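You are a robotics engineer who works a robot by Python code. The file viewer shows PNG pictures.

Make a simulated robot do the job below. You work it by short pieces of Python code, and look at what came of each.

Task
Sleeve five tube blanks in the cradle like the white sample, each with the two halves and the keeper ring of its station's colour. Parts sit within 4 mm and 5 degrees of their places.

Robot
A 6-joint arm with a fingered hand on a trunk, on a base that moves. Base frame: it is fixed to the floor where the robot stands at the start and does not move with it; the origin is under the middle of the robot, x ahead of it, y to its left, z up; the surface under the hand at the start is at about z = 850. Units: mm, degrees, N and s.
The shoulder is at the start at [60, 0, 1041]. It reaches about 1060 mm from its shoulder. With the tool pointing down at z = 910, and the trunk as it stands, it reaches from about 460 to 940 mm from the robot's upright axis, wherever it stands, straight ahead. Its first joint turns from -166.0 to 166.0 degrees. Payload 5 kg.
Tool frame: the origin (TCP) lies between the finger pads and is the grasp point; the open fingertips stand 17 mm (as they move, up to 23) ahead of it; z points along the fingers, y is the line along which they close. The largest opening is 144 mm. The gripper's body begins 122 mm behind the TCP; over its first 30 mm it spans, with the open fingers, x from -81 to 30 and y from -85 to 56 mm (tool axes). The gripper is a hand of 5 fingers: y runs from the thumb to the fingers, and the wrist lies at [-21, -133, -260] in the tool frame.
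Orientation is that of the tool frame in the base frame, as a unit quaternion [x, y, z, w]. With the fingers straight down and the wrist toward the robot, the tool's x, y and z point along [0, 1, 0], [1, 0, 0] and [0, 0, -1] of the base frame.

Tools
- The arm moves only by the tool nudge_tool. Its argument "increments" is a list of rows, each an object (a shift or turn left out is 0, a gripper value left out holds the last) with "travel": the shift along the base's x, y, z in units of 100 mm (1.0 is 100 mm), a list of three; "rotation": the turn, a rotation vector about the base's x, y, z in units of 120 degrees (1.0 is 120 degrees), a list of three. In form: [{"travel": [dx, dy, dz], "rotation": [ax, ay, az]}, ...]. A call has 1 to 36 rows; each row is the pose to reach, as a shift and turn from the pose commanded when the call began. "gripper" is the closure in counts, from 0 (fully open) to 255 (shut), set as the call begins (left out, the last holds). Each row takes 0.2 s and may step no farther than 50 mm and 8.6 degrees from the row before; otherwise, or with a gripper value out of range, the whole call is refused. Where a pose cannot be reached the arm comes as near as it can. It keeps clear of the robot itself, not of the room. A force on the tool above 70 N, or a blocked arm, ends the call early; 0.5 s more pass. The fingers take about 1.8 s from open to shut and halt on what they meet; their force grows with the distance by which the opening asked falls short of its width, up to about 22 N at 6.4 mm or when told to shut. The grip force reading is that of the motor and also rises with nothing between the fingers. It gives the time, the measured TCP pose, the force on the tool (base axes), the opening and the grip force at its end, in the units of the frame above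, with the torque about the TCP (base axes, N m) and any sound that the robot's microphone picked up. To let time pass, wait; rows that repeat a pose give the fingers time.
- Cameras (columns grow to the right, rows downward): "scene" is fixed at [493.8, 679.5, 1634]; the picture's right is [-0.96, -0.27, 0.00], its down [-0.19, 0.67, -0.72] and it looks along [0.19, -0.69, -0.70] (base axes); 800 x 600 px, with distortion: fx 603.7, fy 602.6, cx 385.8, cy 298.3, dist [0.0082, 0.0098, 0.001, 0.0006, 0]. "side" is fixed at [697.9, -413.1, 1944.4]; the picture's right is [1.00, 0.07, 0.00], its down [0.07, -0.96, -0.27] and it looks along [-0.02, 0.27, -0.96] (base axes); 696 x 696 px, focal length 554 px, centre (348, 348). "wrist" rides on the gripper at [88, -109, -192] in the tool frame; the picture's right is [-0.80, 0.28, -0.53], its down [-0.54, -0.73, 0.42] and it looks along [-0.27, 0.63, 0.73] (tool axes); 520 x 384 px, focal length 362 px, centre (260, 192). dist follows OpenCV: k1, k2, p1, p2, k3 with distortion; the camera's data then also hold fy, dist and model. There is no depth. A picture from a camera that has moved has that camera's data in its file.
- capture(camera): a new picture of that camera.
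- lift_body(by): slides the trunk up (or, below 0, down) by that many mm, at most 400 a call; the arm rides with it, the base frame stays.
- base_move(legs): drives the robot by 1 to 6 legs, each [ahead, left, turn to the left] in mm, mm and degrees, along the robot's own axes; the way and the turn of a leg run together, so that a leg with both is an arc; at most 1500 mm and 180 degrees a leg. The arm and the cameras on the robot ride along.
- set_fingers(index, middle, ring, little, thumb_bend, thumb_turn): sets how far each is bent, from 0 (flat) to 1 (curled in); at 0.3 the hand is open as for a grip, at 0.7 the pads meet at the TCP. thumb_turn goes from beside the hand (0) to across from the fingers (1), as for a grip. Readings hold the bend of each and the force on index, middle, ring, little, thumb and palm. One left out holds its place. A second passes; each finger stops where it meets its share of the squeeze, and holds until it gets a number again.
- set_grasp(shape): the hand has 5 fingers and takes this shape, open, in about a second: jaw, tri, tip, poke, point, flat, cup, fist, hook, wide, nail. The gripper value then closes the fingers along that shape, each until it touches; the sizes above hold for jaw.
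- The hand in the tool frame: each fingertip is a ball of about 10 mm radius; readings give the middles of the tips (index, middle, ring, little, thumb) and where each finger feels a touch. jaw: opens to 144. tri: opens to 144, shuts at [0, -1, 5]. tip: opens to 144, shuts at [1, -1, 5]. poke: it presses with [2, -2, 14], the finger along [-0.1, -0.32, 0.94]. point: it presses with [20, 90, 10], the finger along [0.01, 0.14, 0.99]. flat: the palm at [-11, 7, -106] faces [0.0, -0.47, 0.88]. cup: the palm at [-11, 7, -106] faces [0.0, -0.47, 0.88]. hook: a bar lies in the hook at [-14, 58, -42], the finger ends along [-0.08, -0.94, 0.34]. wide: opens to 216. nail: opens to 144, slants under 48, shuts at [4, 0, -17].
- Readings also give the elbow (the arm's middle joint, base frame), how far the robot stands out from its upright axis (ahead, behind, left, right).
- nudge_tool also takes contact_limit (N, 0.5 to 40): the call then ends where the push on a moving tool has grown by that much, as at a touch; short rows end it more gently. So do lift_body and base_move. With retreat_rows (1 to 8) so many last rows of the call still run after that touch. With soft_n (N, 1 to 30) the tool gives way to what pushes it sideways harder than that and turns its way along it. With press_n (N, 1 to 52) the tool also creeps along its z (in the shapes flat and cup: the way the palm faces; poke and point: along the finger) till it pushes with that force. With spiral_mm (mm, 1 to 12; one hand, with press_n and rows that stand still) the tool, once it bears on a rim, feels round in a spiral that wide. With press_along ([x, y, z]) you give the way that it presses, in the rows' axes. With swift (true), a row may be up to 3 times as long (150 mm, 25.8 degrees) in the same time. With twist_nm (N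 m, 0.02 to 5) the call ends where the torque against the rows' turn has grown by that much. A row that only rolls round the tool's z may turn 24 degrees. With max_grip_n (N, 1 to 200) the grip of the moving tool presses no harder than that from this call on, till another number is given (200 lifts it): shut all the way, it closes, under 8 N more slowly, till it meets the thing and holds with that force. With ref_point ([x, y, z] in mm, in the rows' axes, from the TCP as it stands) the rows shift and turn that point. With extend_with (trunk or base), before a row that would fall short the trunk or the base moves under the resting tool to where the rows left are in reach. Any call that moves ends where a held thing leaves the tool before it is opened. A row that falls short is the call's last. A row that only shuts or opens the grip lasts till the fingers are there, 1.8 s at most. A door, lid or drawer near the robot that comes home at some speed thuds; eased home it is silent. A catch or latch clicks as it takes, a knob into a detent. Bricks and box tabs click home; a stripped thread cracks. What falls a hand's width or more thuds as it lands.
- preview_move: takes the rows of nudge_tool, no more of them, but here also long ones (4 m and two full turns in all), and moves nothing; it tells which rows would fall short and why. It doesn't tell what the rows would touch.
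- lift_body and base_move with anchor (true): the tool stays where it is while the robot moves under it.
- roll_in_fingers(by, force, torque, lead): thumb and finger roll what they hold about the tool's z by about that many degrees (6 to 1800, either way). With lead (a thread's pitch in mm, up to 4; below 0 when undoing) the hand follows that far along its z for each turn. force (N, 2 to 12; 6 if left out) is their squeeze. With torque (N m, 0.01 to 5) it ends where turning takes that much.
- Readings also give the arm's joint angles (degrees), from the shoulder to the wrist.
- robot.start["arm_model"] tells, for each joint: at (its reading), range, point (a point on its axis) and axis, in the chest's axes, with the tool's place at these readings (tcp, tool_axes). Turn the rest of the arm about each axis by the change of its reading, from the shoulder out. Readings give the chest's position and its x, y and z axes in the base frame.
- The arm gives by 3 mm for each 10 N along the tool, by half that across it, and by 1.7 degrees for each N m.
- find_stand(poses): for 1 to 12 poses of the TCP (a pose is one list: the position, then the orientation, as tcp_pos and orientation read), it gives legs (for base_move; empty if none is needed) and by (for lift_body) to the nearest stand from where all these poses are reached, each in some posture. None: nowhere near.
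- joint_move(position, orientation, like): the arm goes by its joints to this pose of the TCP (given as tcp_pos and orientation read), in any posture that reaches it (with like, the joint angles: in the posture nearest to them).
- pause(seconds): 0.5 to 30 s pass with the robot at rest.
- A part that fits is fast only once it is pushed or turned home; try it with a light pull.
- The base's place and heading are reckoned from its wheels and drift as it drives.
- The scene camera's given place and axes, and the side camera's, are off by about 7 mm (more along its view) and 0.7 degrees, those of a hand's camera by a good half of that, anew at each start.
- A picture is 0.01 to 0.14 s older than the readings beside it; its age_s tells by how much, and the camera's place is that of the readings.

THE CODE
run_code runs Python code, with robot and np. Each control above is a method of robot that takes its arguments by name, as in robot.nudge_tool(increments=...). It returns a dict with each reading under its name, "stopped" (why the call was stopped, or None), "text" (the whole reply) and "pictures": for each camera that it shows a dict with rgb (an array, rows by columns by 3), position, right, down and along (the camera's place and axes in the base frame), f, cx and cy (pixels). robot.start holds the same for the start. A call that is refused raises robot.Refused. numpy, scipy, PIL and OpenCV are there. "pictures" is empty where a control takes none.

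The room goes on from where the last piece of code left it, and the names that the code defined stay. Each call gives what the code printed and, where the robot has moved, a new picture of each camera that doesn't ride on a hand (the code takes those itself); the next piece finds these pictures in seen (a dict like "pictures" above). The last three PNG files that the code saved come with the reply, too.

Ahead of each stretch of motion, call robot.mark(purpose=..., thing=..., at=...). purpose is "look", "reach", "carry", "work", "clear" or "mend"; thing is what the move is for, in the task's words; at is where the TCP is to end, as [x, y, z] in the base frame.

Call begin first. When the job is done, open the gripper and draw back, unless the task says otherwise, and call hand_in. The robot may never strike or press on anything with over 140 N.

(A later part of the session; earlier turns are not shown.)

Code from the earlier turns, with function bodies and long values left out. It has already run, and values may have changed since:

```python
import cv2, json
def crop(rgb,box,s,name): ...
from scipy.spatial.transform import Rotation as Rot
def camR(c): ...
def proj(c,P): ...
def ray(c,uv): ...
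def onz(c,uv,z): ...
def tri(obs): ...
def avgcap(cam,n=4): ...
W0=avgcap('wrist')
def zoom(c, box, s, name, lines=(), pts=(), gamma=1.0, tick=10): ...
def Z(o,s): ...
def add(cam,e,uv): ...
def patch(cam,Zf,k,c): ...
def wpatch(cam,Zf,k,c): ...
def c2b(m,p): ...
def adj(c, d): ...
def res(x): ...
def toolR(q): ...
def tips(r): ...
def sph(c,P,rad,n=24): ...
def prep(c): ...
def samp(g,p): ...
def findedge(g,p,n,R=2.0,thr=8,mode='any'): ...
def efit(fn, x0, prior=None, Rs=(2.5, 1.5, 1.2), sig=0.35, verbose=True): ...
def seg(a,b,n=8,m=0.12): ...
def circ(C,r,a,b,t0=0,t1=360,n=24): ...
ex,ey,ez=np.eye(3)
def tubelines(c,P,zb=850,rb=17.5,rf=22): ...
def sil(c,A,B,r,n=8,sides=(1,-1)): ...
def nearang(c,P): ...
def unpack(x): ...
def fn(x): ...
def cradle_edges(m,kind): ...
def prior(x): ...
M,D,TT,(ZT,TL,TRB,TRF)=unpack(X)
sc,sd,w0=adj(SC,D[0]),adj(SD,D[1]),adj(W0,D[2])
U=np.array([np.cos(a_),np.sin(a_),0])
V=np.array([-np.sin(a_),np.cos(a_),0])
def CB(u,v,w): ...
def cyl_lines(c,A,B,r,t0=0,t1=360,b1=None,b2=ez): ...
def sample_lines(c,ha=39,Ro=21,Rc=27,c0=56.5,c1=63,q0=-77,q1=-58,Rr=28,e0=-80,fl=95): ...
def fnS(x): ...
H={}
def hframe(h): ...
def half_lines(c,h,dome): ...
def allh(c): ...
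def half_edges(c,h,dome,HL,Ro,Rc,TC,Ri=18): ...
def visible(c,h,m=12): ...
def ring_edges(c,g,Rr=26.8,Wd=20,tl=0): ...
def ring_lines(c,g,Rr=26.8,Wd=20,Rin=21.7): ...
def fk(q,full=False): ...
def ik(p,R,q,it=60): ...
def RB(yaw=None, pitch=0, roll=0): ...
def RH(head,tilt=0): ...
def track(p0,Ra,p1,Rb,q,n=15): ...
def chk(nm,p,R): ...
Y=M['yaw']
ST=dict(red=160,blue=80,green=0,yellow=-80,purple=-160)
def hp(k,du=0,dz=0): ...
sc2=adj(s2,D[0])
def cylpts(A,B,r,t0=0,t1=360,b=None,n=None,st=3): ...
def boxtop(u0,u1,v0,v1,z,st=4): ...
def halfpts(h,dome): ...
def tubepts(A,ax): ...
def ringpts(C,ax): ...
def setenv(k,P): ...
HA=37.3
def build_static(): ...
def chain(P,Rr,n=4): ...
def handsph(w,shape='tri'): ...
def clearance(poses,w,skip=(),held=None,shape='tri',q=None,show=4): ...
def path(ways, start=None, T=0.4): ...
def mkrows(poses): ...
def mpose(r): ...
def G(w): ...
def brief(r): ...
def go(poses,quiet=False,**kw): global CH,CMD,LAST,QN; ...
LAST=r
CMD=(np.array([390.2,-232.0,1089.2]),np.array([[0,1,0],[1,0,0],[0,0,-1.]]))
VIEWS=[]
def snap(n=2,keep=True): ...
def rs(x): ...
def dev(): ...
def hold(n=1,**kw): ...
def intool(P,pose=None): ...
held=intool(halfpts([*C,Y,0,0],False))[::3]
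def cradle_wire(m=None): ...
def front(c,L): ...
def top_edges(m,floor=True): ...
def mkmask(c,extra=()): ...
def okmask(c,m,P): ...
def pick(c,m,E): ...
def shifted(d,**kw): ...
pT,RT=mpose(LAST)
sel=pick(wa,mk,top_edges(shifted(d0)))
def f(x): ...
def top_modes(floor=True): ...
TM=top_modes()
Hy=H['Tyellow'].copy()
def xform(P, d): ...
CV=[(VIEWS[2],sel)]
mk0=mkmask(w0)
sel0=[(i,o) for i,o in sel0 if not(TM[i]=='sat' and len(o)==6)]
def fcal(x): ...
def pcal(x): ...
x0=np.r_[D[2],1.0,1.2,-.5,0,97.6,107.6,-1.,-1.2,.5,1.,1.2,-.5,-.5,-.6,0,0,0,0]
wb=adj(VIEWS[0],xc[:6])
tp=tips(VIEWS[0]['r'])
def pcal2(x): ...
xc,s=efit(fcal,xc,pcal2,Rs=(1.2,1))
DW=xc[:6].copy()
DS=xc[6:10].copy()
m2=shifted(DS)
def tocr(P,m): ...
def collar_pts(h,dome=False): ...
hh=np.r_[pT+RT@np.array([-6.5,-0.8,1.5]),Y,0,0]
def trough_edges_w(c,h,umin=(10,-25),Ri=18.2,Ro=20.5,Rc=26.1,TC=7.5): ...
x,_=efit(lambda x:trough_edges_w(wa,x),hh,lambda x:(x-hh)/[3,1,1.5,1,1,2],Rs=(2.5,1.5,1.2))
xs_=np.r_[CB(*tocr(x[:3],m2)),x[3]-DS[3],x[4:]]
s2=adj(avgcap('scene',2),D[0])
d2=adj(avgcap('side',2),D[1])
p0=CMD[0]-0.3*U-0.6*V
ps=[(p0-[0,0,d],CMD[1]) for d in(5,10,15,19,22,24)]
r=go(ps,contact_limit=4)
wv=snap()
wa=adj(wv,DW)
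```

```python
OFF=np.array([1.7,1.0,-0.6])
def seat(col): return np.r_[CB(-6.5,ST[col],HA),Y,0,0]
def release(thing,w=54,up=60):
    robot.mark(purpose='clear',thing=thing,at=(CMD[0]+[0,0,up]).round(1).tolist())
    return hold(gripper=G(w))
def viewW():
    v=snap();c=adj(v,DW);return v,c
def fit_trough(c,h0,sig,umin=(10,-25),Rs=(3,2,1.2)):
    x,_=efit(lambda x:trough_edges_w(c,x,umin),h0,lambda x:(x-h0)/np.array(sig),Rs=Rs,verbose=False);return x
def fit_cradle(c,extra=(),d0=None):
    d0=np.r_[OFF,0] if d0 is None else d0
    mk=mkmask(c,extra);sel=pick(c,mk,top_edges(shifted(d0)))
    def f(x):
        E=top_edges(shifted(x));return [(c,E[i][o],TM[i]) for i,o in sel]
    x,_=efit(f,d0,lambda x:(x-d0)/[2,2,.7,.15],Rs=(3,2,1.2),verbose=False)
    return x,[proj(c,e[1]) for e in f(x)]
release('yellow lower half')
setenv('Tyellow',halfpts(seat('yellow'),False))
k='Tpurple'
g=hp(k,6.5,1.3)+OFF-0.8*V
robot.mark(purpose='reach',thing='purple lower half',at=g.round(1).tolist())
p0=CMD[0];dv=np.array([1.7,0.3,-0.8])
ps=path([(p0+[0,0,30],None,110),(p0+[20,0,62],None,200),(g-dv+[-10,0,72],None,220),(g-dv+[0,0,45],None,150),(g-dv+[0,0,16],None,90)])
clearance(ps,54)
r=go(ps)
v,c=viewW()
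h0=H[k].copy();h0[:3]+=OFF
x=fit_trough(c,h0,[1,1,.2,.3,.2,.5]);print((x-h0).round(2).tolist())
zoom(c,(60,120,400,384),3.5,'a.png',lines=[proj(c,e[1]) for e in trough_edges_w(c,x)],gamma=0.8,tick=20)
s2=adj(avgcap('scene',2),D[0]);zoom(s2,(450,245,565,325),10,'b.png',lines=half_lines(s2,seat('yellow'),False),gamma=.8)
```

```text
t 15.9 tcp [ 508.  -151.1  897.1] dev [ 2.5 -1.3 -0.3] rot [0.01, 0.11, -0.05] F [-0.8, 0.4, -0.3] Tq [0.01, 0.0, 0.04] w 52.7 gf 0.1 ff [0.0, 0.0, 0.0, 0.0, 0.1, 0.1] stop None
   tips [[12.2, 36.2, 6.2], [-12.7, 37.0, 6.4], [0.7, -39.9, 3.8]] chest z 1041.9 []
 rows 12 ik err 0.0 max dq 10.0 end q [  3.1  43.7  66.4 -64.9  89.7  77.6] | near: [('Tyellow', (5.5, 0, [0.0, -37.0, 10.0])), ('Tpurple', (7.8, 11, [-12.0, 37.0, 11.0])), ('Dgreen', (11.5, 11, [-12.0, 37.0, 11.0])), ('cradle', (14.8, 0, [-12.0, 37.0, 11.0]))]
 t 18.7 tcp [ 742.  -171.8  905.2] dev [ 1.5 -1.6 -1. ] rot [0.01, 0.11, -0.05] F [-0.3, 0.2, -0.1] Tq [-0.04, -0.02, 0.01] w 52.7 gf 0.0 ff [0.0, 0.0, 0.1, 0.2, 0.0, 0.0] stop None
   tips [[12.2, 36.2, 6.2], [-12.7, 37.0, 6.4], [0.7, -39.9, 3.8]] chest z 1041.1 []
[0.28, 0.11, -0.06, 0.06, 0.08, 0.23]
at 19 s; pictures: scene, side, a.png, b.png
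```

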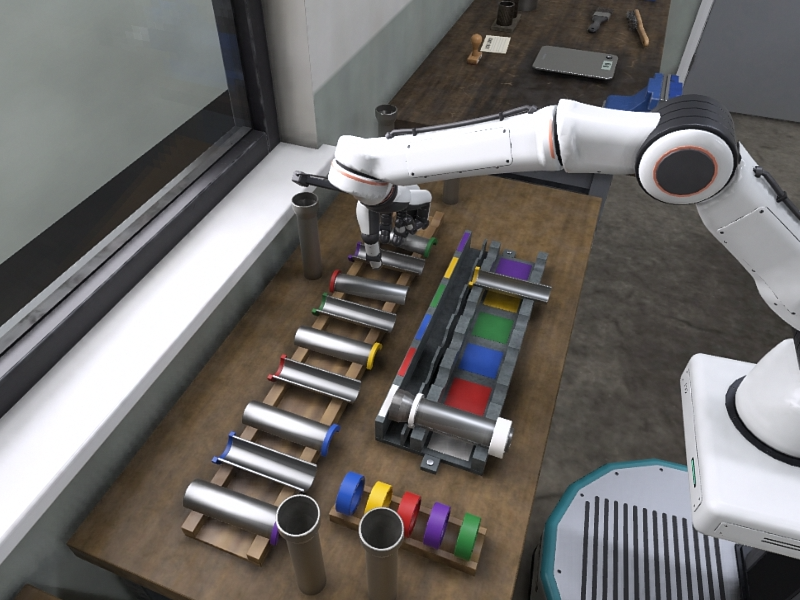

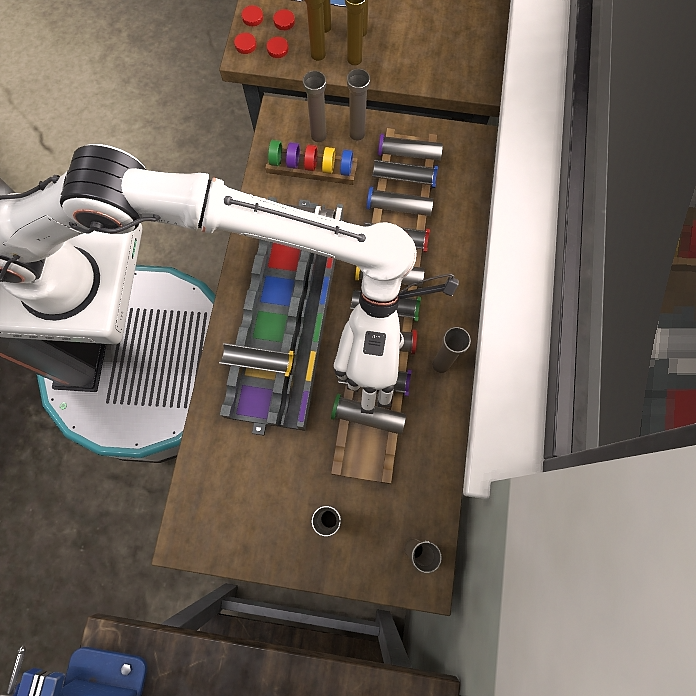

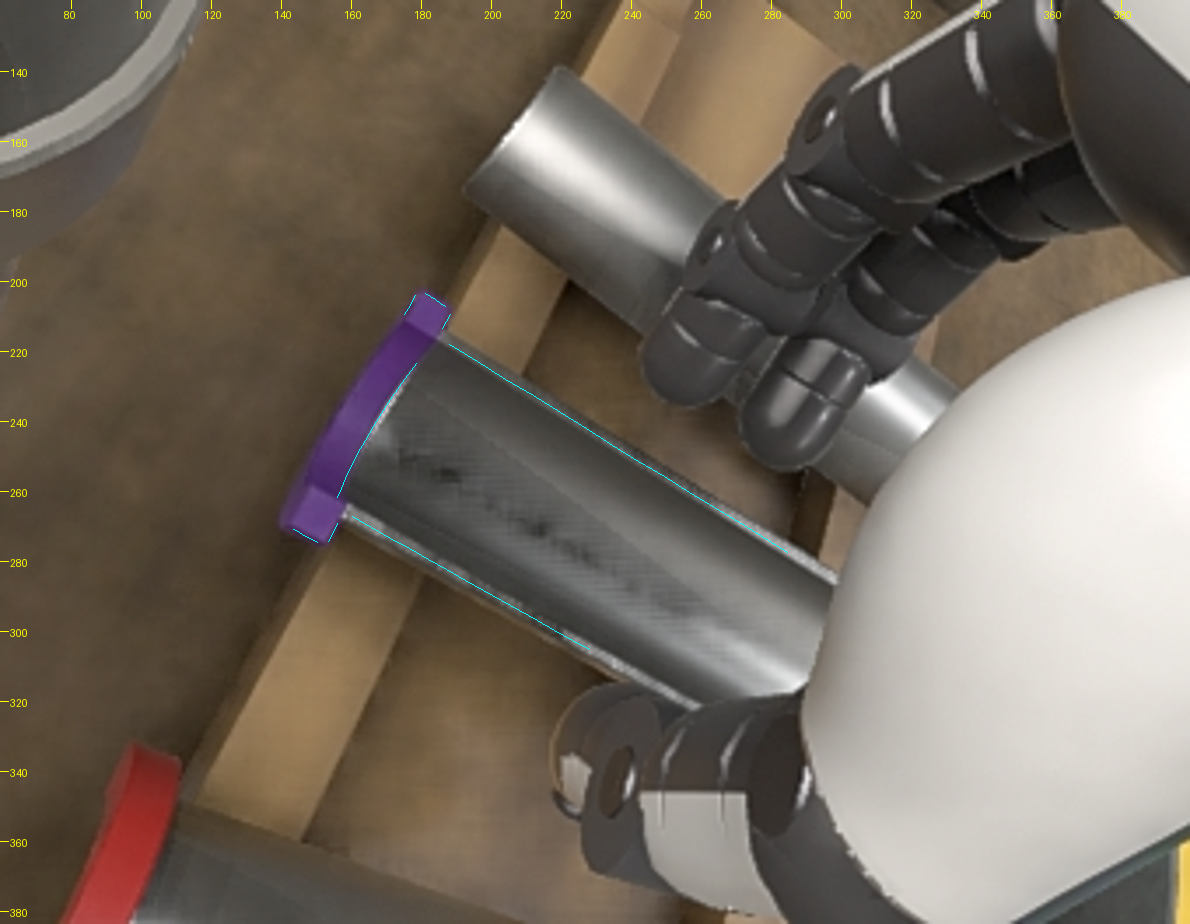

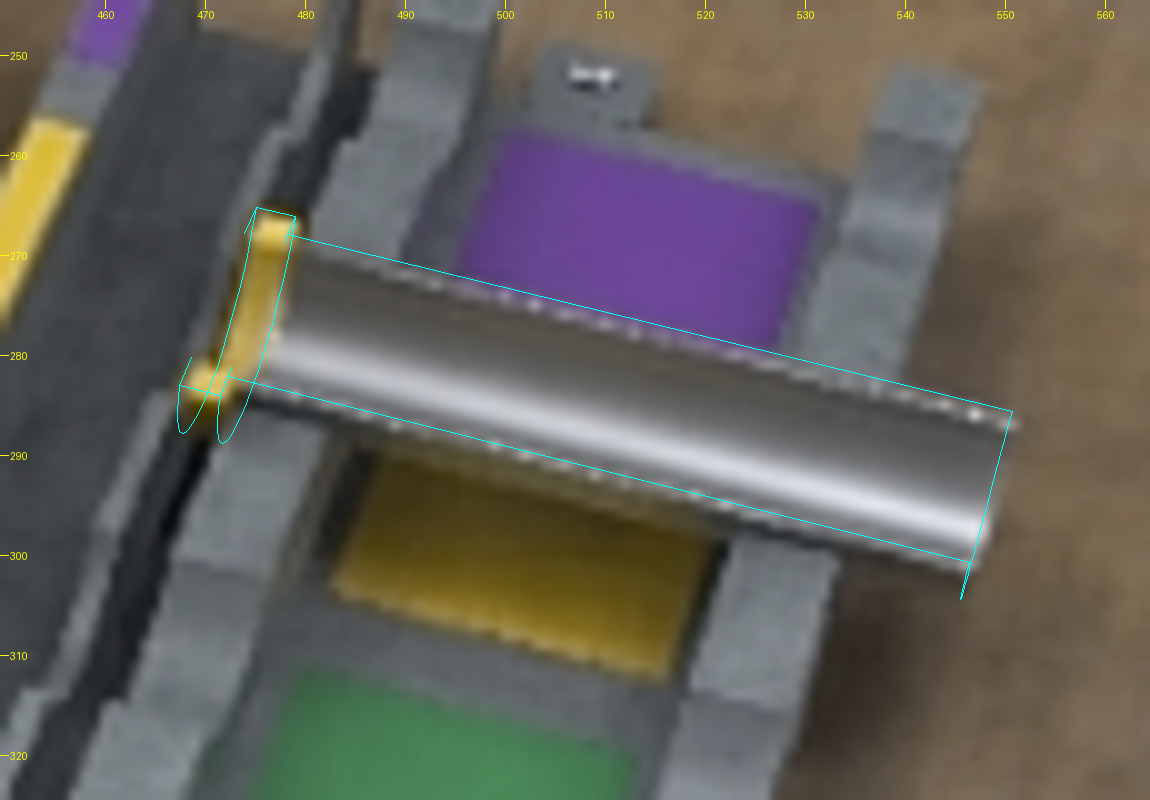

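```python
def grip_trough(x,R,sgn=1):
    g=x[:3]+6.5*U+[0,0,1.5]-sgn*0.8*V
    r=go(path([(g-dev(),R,60)],T=0.2));print('   off from grasp (u,v,z)',((mpose(r)[0]-g)@np.array([U,V,ez]).T).round(2).tolist())
    r=hold(gripper=255,max_grip_n=12)
    return r
def carry_trough(k,x,R,sgn=1,lift=75,extra=None):
    global held,hT
    col=k[1:];p,Rm=mpose(LAST)
    held=intool(halfpts(x,False))[::3];hT=intool(x[:3]);setenv(k,None)
    tgt=seat(col)[:3]+OFF+6.5*U-sgn*0.8*V+[0,0,1.2]
    robot.mark(purpose='carry',thing=col+' lower half',at=tgt.round(1).tolist())
    p0=CMD[0];tg=tgt-[1.5,0,0];d=tg-p0;d[2]=0;d/=np.linalg.norm(d)
    ps=path([(p0+[0,0,25],None,80),(p0+[0,0,lift]+d*8,None,160)]+(extra or [])+[(tg+[0,0,66],R,210),(tg+[0,0,35],None,120),(tg+[0,0,14],None,70)])
    clearance(ps,40,held=held,skip=('rack',));r=go(ps);return r
def look_trough(col,sgn=1):
    v,c=viewW();p,R=mpose(LAST);VIEWS.append(v)
    d,L=fit_cradle(c,[held@R.T+p]);m=shifted(d)
    ft=np.array(LAST['fingertips']);ym=((ft[0,1]+ft[1,1])/2+ft[4,1])/2
    h0=np.r_[p+R@np.array([hT[0],ym,1.5]),Y,0,0]
    x=fit_trough(c,h0,[2,1,1,1,1,2])
    C,a,b,n=hframe(x);cc=tocr(C+66.25*a,m);mid=tocr(C,m)
    print(' cradle off',d.round(2).tolist(),'in tool',intool(C).round(1).tolist(),'collar',cc.round(2).tolist(),'mid',mid.round(2).tolist(),'ypr',(x[3:]-[m['yaw'],0,0]).round(2).tolist())
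    zoom(c,(40,100,380,384),3.5,'a.png',lines=L+[proj(c,e[1]) for e in trough_edges_w(c,x)],gamma=0.8,tick=20)
    return np.array([59.7-cc[0],ST[col]-mid[1],HA-mid[2]])
grip_trough(x,RB());carry_trough('Tpurple',x,RB());e=look_trough('purple');print(e)
```

```text
t 19.8 tcp [ 742.4 -169.7  890.5] dev [ 1.5 -1.5  0.1] rot [0.01, 0.11, -0.05] F [-0.1, -0.5, 0.0] Tq [-0.04, -0.01, -0.01] w 52.7 gf 0.0 ff [0.1, 0.6, 0.0, 0.0, 0.1, 0.0] stop None
   tips [[12.2, 36.2, 6.2], [-13.6, 36.9, 5.5], [0.7, -39.9, 3.8]] chest z 1041.1 ['touch: [-, [-12.9, 62.4, -0.8], -, -, -]']
   off from grasp (u,v,z) [-0.07, 0.07, 1.01]
 t 21.3 tcp [ 742.  -170.1  890.2] dev [ 1.1 -1.9 -0.2] rot [-0.11, 0.12, -0.17] F [0.9, -1.3, 0.8] Tq [-0.01, 0.0, -0.03] w 35.5 gf 11.7 ff [7.1, 5.0, 0.1, 0.0, 10.2, 0.0] stop None
   tips [[13.8, 28.4, 6.1], [-12.1, 27.7, 5.0], [0.0, -28.7, 3.8]] chest z 1041.0 ['touch: [[12.6, 19.7, 4.7], [-12.2, 20.6, 4.0], -, -, [-0.4, -21.4, 3.4]]']
 rows 14 ik err 0.0 max dq 9.9 end q [ 12.4   7.6 119.1 -63.5  67.5  90.9] | near: [('held-cradle', (2.7, 13)), ('Dgreen', (12.0, 0, [-12.0, 41.0, -5.0])), ('held-table', (16.7, 0)), ('cradle', (18.2, 13, [-12.0, 30.0, 10.0]))]
 t 24.6 tcp [ 500.8 -228.4  913.9] dev [ 2.1 -0.3  1.1] rot [0.01, 0.11, -0.17] F [-0.4, 0.1, -1.9] Tq [0.0, 0.0, -0.02] w 34.4 gf 11.9 ff [6.9, 4.4, 0.1, 0.0, 11.2, 0.1] stop None
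   tips [[13.3, 26.1, 6.1], [-12.1, 27.7, 5.0], [1.5, -29.7, 4.3]] chest z 1040.9 ['touch: [[12.8, 20.1, 4.5], [-11.9, 20.4, 3.6], -, -, [1.9, -21.1, 3.5]]']
 cradle off [1.35, 1.2, 0.03, 0.03] in tool [-6.3, -1.5, 2.8] collar [60.77, -159.64, 49.95] mid [-5.48, -159.61, 50.23] ypr [-0.02, 0.24, 0.2]
[ -1.1  -0.4 -12.9]
at 25 s; pictures: scene, side, a.png
```

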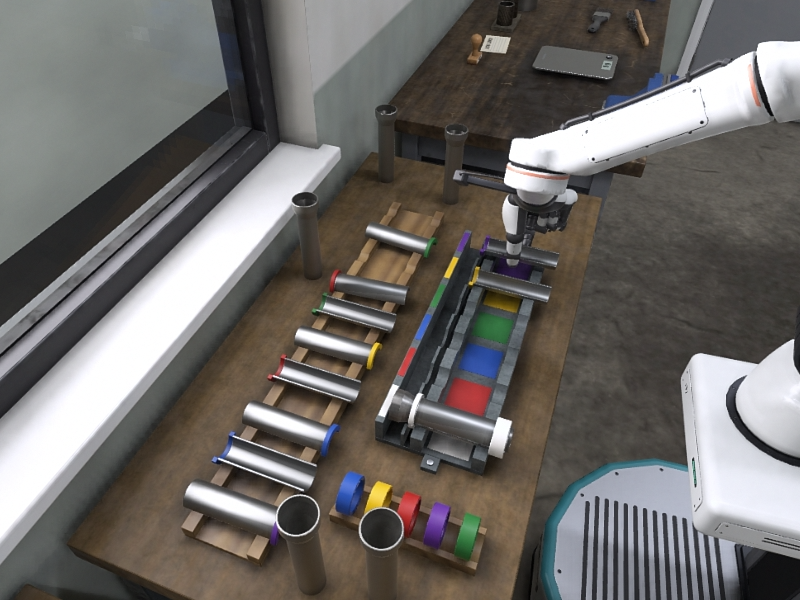

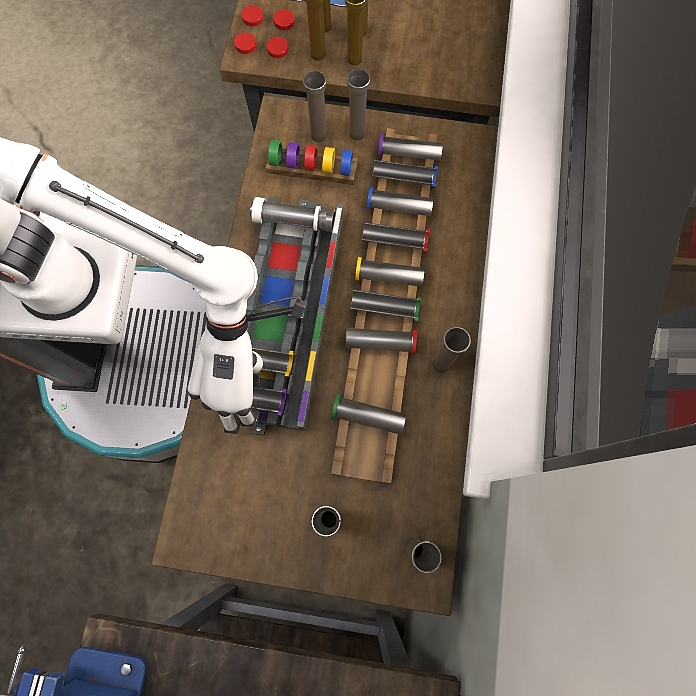

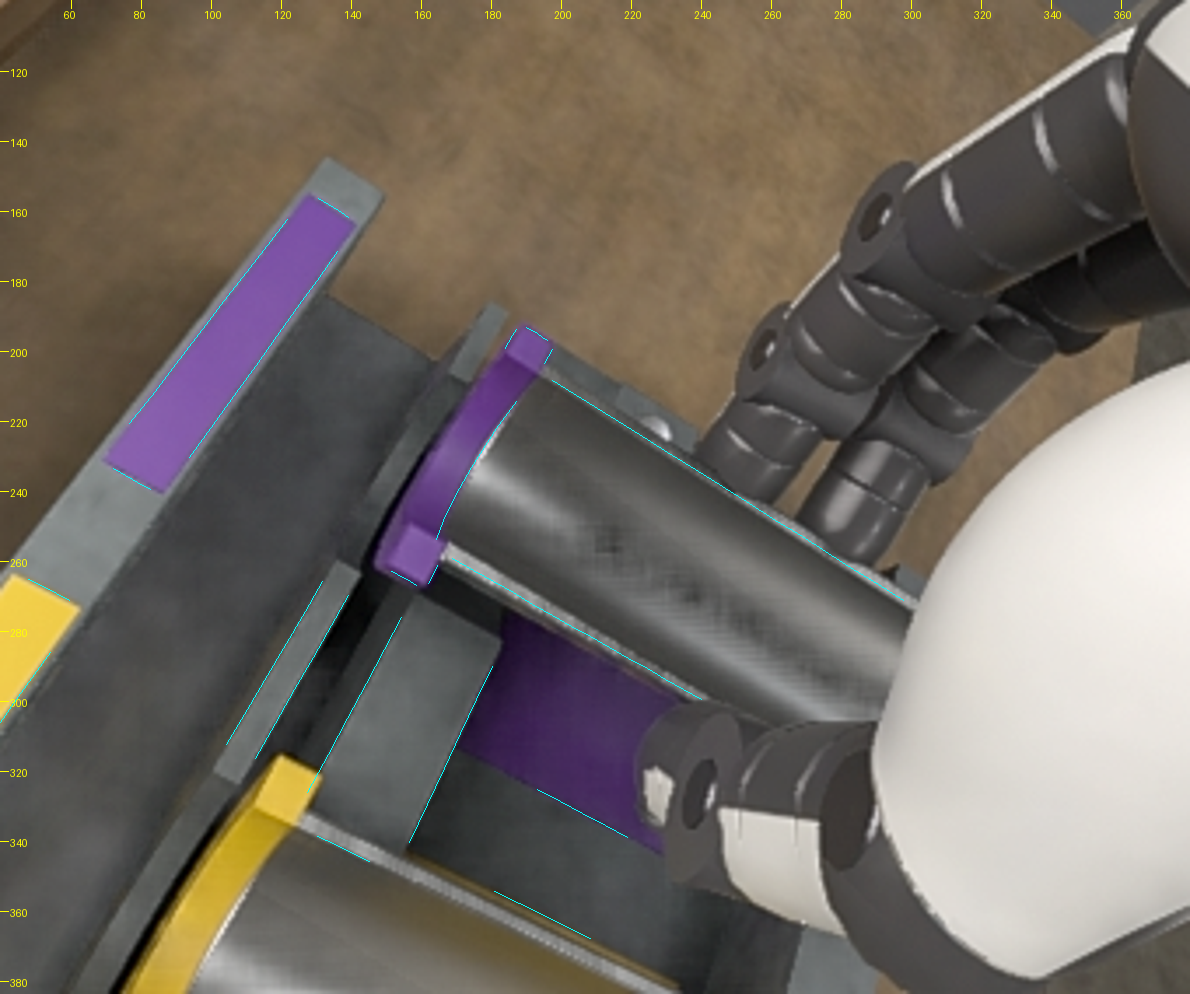

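```python
def onx(c,uv,pose,xt):
    p,R=pose;o=(c['position']-p)@R;d=ray(c,uv)@R;return (o+d*(xt-o[0])/d[0]).round(1)
P0_=(np.array([390.2,-232.0,1089.3])-OFF,np.array([[0,1,0],[1,0,0],[0,0,-1.]]))
print('open middle',[onx(sc2,uv,P0_,xt) for uv,xt in(((583,101),5),((551,134),0),((545,158),-3))])
print('open index',[onx(sc2,uv,P0_,xt) for uv,xt in(((588,112),30),((567,149),26),((555,166),22))])
print('open thumb',[onx(sc2,uv,P0_,xt) for uv,xt in(((653,173),9),((651,146),12))])
v=VIEWS[-1];c=adj(v,DW)
print('w34 index DIP,PIP',onx(c,(257,198),v['tcp'],22.5),onx(c,(288,161),v['tcp'],25.5),'thumb IP',onx(c,(239,326),v['tcp'],10))
v=VIEWS[0];c=adj(v,DW)
print('w56 index DIP,PIP',onx(c,(263.5,188),v['tcp'],22),onx(c,(295,152),v['tcp'],25),'thumb IP',onx(c,(235.5,341),v['tcp'],10))
zoom(adj(VIEWS[-1],DW),(210,90,400,370),4,'a.png',gamma=.55)
d2=adj(avgcap('side',3),D[1]);s2=adj(avgcap('scene',3),D[0])
k='Dgreen'
x,_=efit(lambda x:sum([half_edges(c,[*x[:4],0,0],True,140,20.7,25.7,7.3) for c in(s2,d2)],[]),H[k][:4],None,Rs=(2,1.2,1));print(x-H[k][:4])
zoom(d2,(190,370,290,450),10,'b.png',gamma=.7,lines=[sph(d2,p-OFF,10) for p in tips(LAST)])
```

```text
open middle [array([   5. ,   56.2, -123.2]), array([  0. ,  92. , -60.8]), array([ -3. ,  93.4, -15.5])]
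open index [array([  30. ,   46.9, -119.1]), array([ 26. ,  63.8, -53. ]), array([ 22. ,  75.8, -18.2])]
open thumb [array([  9. , -72.7, -22.7]), array([ 12. , -56.1, -69.1])]
w34 index DIP,PIP [22.5 43.5 -7.1] [ 25.5  52.6 -42.9] thumb IP [ 10.  -43.  -18.5]
w56 index DIP,PIP [22.  54.4 -9.3] [ 25.   61.2 -46.8] thumb IP [ 10.  -49.5 -18.9]
n 91 med px 0.17
[-0.2 -0.2  0.1  0.1]
at 25 s; pictures: a.png, b.png
```

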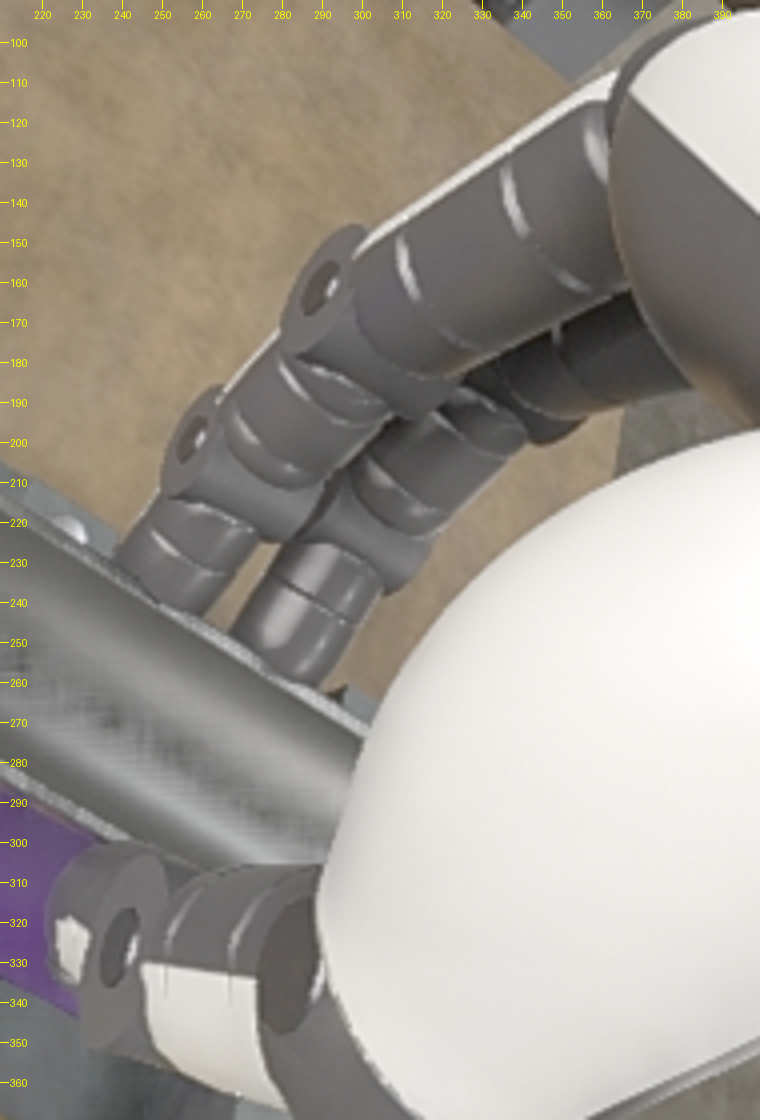

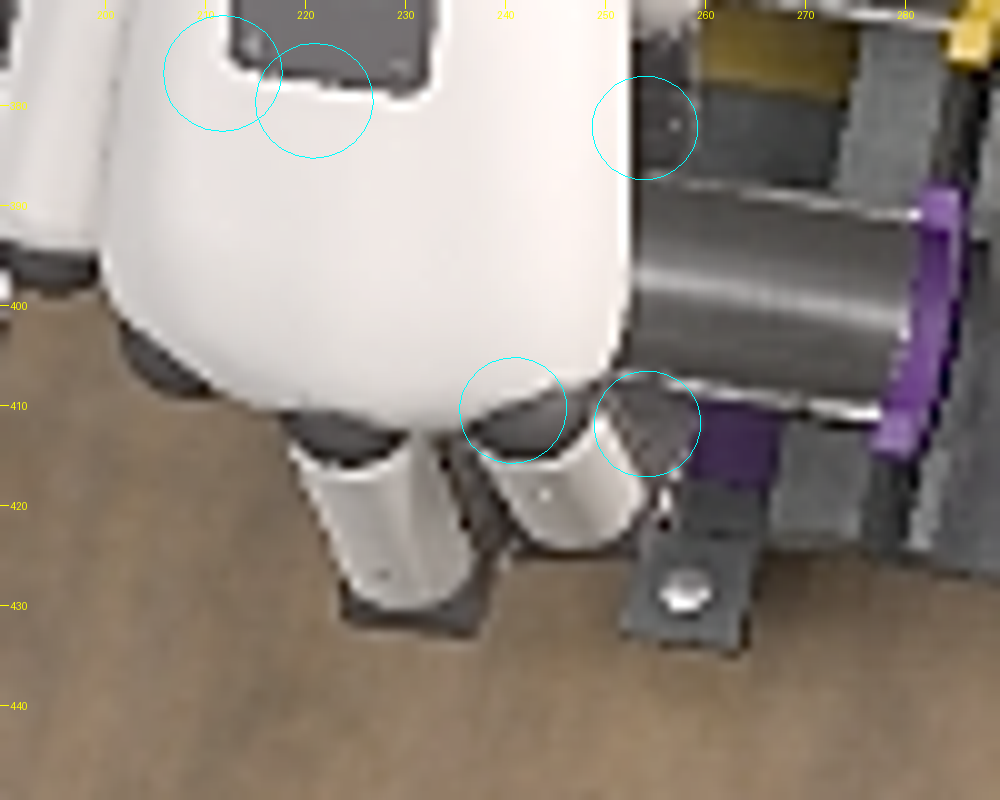

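```python
def handsph(w,shape='tri'):
    y=w/2+9.3;f=float(np.clip((w-50)/94,0,1));L=lambda a,b:np.array(a)*(1-f)+np.array(b)*f
    xi=12 if shape=='tri' else 1
    S=chain([(xi,y,5.5),(xi+1,y+L(17.3,-5),L(-8.5,-18)),(17,L(y+25,64),L(-45,-53)),(20,44,-115)],[10,10,11,13])
    if shape=='tri': S+=chain([(-12.3,y,5.5),(-12.3,y+L(21.5,12),L(-9,-15)),(-10,L(y+38,92),L(-48,-60)),(-5,52,-120)],[10,10,11,13])
    else: S+=chain([(-12,-8,-75),(-12,5,-52),(-10,38,-52),(-5,52,-120)],[10,10,11,13])
    yt=y+1.8
    S+=chain([(0.5,-yt,4),(0.5,-yt-L(11.5,-10),-19),(2,-58,-69),(5,-68,-115)],[10,11.5,18,24])
    S+=chain([(-36,-10,-79),(-38,3,-55),(-40,34,-55),(-38,44,-110)],[10,10,11,13])+chain([(-52,-11,-88),(-58,0,-66),(-64,27,-66),(-66,34,-112)],[10,10,11,14])
    for x in(-61,-35,-10,11): S+=chain([(x,34,-122),(x,-15,-145),(x*.6-8,-60,-168)],[21,21,22])
    S+=chain([(-21,-75,-183),(-21,-100,-215),(-21,-133,-260)],[38,42,55])+chain([(20,-95,-205),(92,-118,-202)],[12,26])
    return np.array(S)
def lower(e,over=1.0,lim=4,n=None):
    p0=CMD[0]+e[0]*U+e[1]*V;D_=-e[2]+over
    ds=[d for d in np.arange(2.5,D_-1.5,4.5)]+[D_]
    r=go([(p0-[0,0,d],CMD[1]) for d in ds],contact_limit=lim);print('   tcp in cradle',tocr(mpose(r)[0]-OFF,M).round(2).tolist());return r
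def reach_trough(k,R,w,sgn=1,dz=1.3,extra=None,dv=(1.5,0,-0.6)):
    g=hp(k,6.5,dz)+OFF-sgn*0.8*V
    robot.mark(purpose='reach',thing=k[1:]+' lower half',at=g.round(1).tolist())
    p0=CMD[0];g=g-np.array(dv);d=g-p0;d[2]=0;d/=np.linalg.norm(d)
    ps=path([(p0+[0,0,30],None,110),(p0+20*d+[0,0,62],None,200)]+(extra or [])+[(g-10*d+[0,0,72],R,220),(g+[0,0,45],None,150),(g+[0,0,16],None,90)])
    q=clearance(ps,w);clearance([(g+np.array(dv)-OFF,R)],w,q=q)
    return ps
def see_trough(k):
    v,c=viewW();h0=H[k].copy();h0[:3]+=OFF
    x=fit_trough(c,h0,[1,1,.2,.3,.2,.5]);print(' trough off',(x-h0).round(2).tolist())
    zoom(c,(60,120,400,384),3,'b.png',lines=[proj(c,e[1]) for e in trough_edges_w(c,x)],gamma=0.8,tick=20);return x
r=lower([-0.9,-0.3,-12.9],0.7)
if abs(tocr(mpose(r)[0]-OFF,M)[2]-39.3)<2:
    release('purple lower half',w=50);setenv('Tpurple',halfpts(seat('purple'),False))
    Rg=RB(roll=2.5);print('finger side up?',Rg@[0,50,0])
    ps=reach_trough('Tgreen',Rg,50)
```

```text
t 25.8 tcp [ 499.3 -228.6  899.8] dev [ 1.5 -0.2  0.6] rot [0.01, 0.23, -0.17] F [0.3, -0.6, -2.5] Tq [0.01, -0.01, 0.03] w 35.0 gf 12.0 ff [6.7, 4.7, 0.0, 0.0, 11.5, 0.0] stop None
   tips [[13.3, 26.1, 6.1], [-12.1, 27.7, 5.0], [1.5, -29.7, 4.3]] chest z 1040.8 ['touch: [[13.4, 20.3, 5.2], [-13.0, 20.2, 4.4], -, -, [1.4, -20.9, 2.8]]']
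   tcp in cradle [-0.9, -161.34, 39.52]
 t 27.3 tcp [ 499.1 -228.8  900.2] dev [ 1.3 -0.4  1. ] rot [-0.11, 0.12, -0.17] F [0.2, -0.9, 0.6] Tq [0.01, -0.02, 0.04] w 50.4 gf 0.1 ff [0.0, 0.0, 0.0, 0.0, 0.0, 0.0] stop None
   tips [[13.0, 36.1, 5.9], [-11.8, 35.1, 5.2], [-0.4, -36.1, 4.2]] chest z 1040.9 []
finger side up? [ -4.5 -49.7  -2.2]
 rows 14 ik err 0.0 max dq 9.9 end q [ -9.   47.9  58.4 -65.  101.7  79.3] | near: [('Tpurple', (3.8, 0, [12.0, 34.0, 6.0])), ('Tgreen', (6.7, 13, [-12.0, 34.0, 6.0])), ('Dred', (11.7, 13, [-12.0, 50.0, -5.0])), ('Tyellow', (11.8, 0, [0.0, -39.0, -2.0]))]
 rows 1 ik err 0.0 max dq 2.1 end q [ -8.9  48.6  59.6 -64.2  99.6  81.2] | near: [('Dred', (-2.3, 0, [-12.0, 56.0, -9.0])), ('Tgreen', (4.6, 0, [-12.0, 34.0, 6.0])), ('Dyellow', (10.1, 0, [0.0, -39.0, -2.0])), ('rack', (12.9, 0, [12.0, 34.0, 6.0]))]
at 27 s; pictures: scene, side
```

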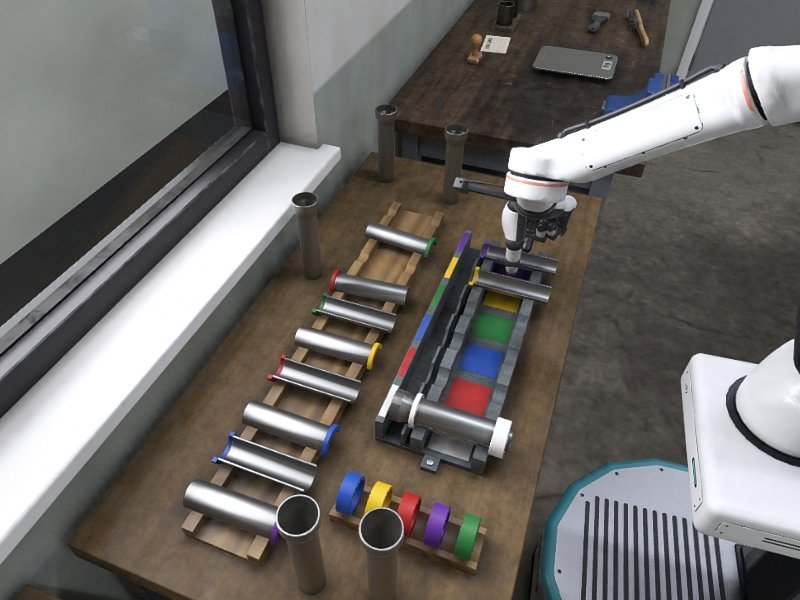

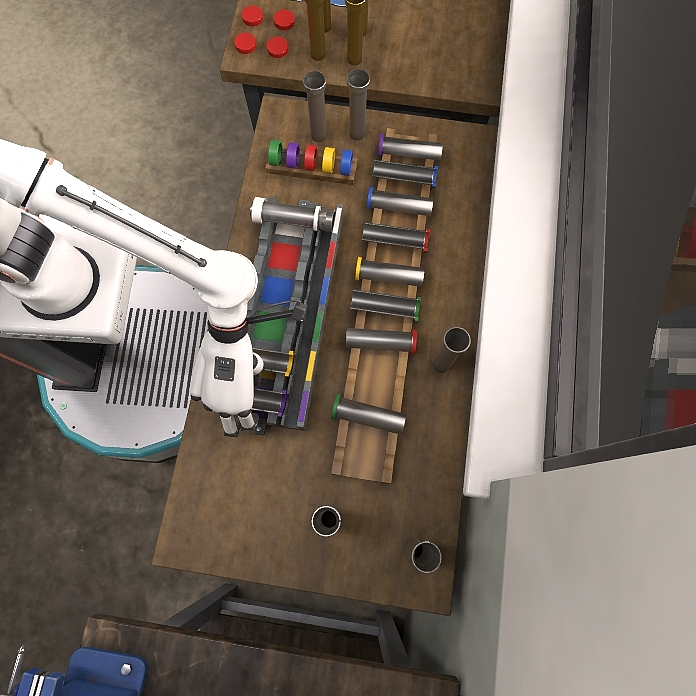

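```python
Rg=RB(roll=-4)
ps=reach_trough('Tgreen',Rg,50)
r=go(ps);x=see_trough('Tgreen')
s2=adj(avgcap('scene',2),D[0]);zoom(s2,(460,230,570,310),10,'c.png',lines=half_lines(s2,seat('purple'),False),gamma=.8)
```

```text
rows 14 ik err 0.0 max dq 10.4 end q [-11.3  50.3  56.5 -72.7 106.3  79.6] | near: [('Tpurple', (3.8, 0, [12.0, 34.0, 6.0])), ('Tgreen', (8.7, 13, [0.0, -36.0, 4.0])), ('Tyellow', (11.8, 0, [0.0, -39.0, -2.0])), ('Dyellow', (15.4, 13, [0.0, -36.0, 4.0]))]
 rows 1 ik err 0.0 max dq 2.0 end q [-11.3  51.   57.6 -71.9 104.4  81.6] | near: [('Dred', (3.5, 0, [-12.0, 50.0, -5.0])), ('Tgreen', (4.6, 0, [0.0, -36.0, 4.0])), ('Dyellow', (7.5, 0, [0.0, -42.0, -8.0])), ('rack', (14.7, 0, [12.0, 34.0, 6.0]))]
 t 31.0 tcp [756.7 -15.5 905. ] dev [ 1.6 -0.8 -0.3] rot [0.1, 0.04, 0.05] F [-0.3, -0.9, -0.6] Tq [0.01, -0.01, 0.03] w 50.4 gf 0.1 ff [0.0, 0.0, 0.0, 0.0, 0.0, 0.0] stop None
   tips [[13.0, 36.1, 5.9], [-11.8, 35.1, 5.2], [-0.4, -36.1, 4.2]] chest z 1040.5 []
 trough off [-0.24, -0.59, -0.03, -0.07, 0.01, 0.34]
at 31 s; pictures: scene, side, b.png, c.png
```

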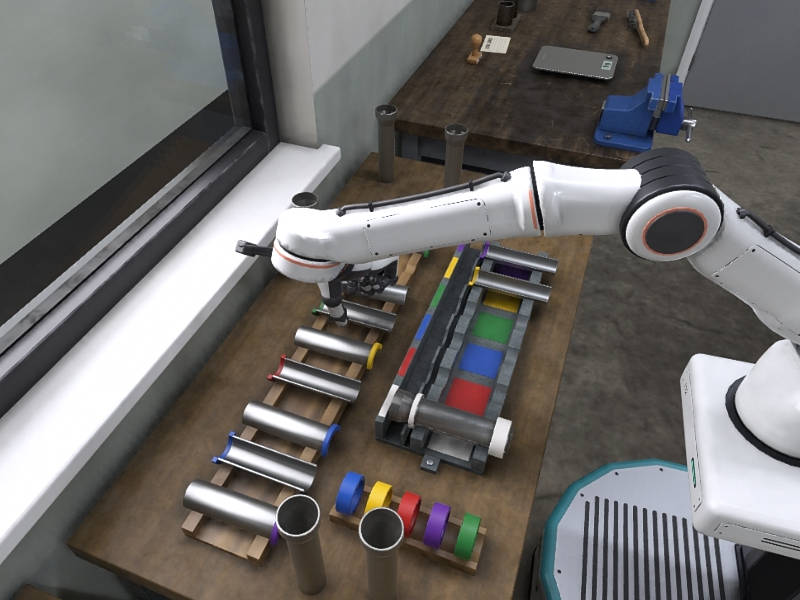

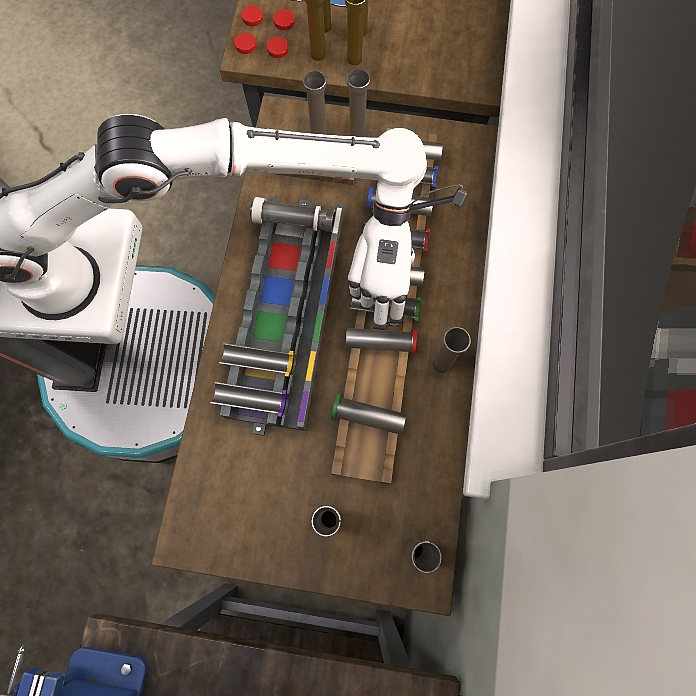

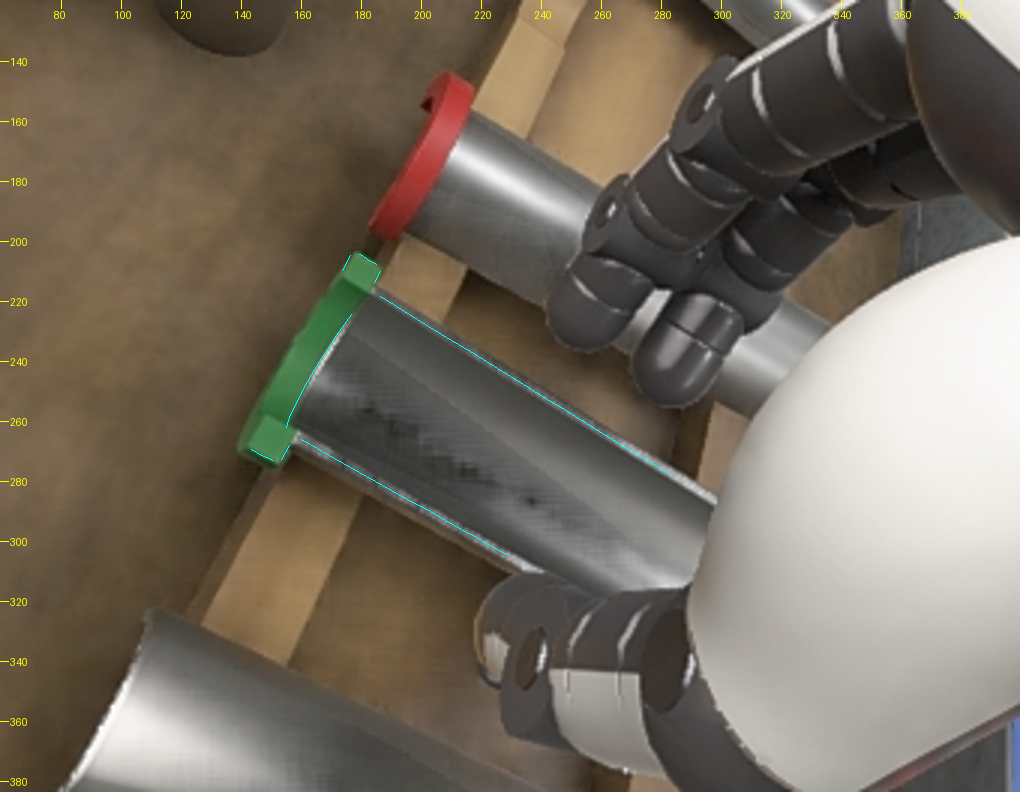

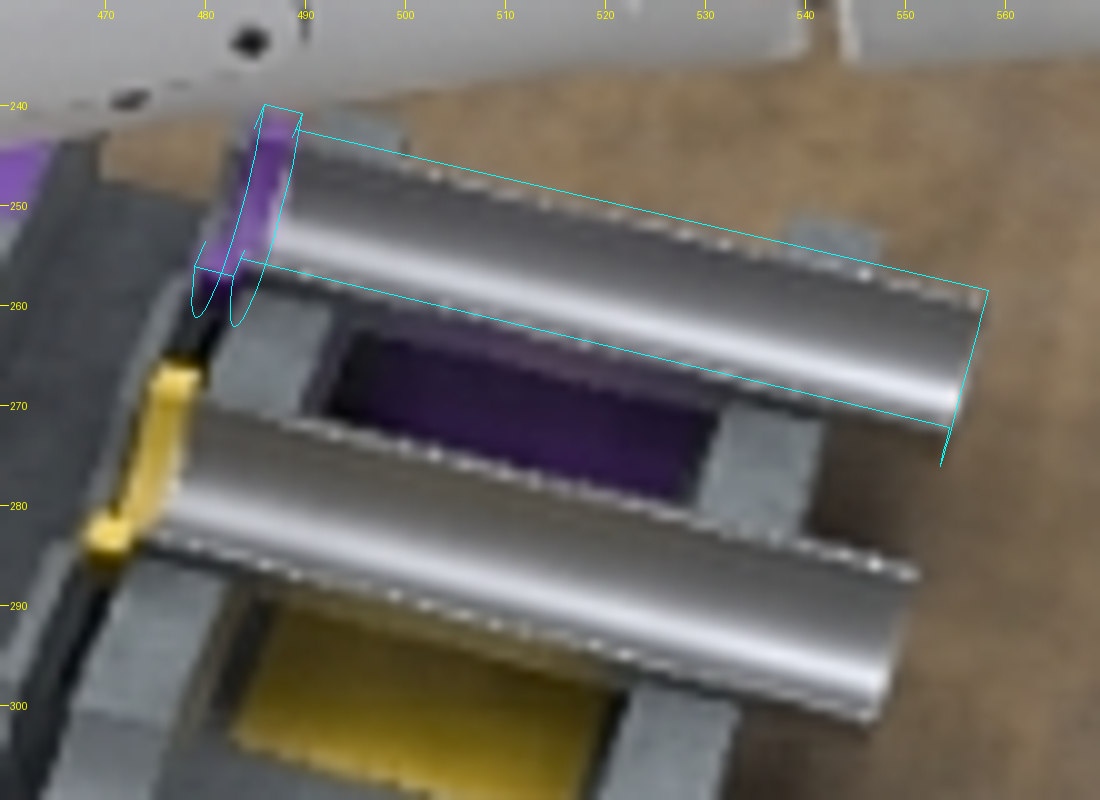

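```python
grip_trough(x,Rg);carry_trough('Tgreen',x,Rg);e=look_trough('green');print(e)
```

```text
t 31.9 tcp [755.8 -14.8 889.6] dev [ 1.  -0.3  0.4] rot [-0.02, 0.05, -0.06] F [0.0, 0.1, -0.2] Tq [-0.02, 0.03, 0.01] w 50.4 gf 0.1 ff [0.0, 0.0, 0.0, 0.0, 0.0, 0.0] stop None
   tips [[13.0, 36.1, 5.9], [-11.8, 35.1, 5.2], [-0.4, -36.1, 4.2]] chest z 1040.5 []
   off from grasp (u,v,z) [-0.6, 0.43, 0.7]
 t 33.2 tcp [755.6 -14.8 889.3] dev [ 0.8 -0.3  0.1] rot [0.1, 0.04, -0.06] F [0.7, -0.6, -0.4] Tq [0.02, 0.04, -0.01] w 38.5 gf 11.8 ff [5.8, 4.3, 0.1, 0.0, 9.7, 0.0] stop None
   tips [[12.9, 27.1, 6.2], [-11.4, 27.7, 4.7], [-0.5, -29.9, 3.8]] chest z 1040.5 ['touch: [[14.0, 19.9, 3.9], [-11.5, 20.0, 2.9], -, -, [0.3, -20.9, 3.5]]']
 rows 14 ik err 0.0 max dq 11.4 end q [-10.5  10.4 117.  -66.3  84.8 101.8] | near: [('held-cradle', (3.2, 13)), ('Dred', (10.0, 0, [-12.0, 51.0, -9.0])), ('Dyellow', (12.9, 0, [0.0, -37.0, -8.0])), ('held-table', (15.8, 0))]
 t 36.4 tcp [513.4 -69.6 913.6] dev [ 0.1 -0.8  0.8] rot [-0.02, 0.05, -0.06] F [-1.0, -0.6, -2.3] Tq [-0.01, -0.01, -0.02] w 38.0 gf 11.7 ff [5.6, 4.3, 0.1, 0.1, 9.9, 0.1] stop None
   tips [[12.9, 27.1, 6.2], [-12.7, 28.0, 4.7], [-0.5, -29.9, 3.8]] chest z 1040.7 ['touch: [[13.3, 20.5, 3.7], [-12.9, 20.0, 3.1], -, -, [0.1, -21.0, 2.5]]']
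 cradle off [1.24, 1.85, -0.11, -0.07] in tool [-6.2, -3.4, 2.2] collar [59.31, 1.14, 51.18] mid [-6.93, 0.69, 50.36] ypr [0.39, -0.71, -0.28]
[  0.4  -0.7 -13.1]
at 36 s; pictures: scene, side, a.png
```

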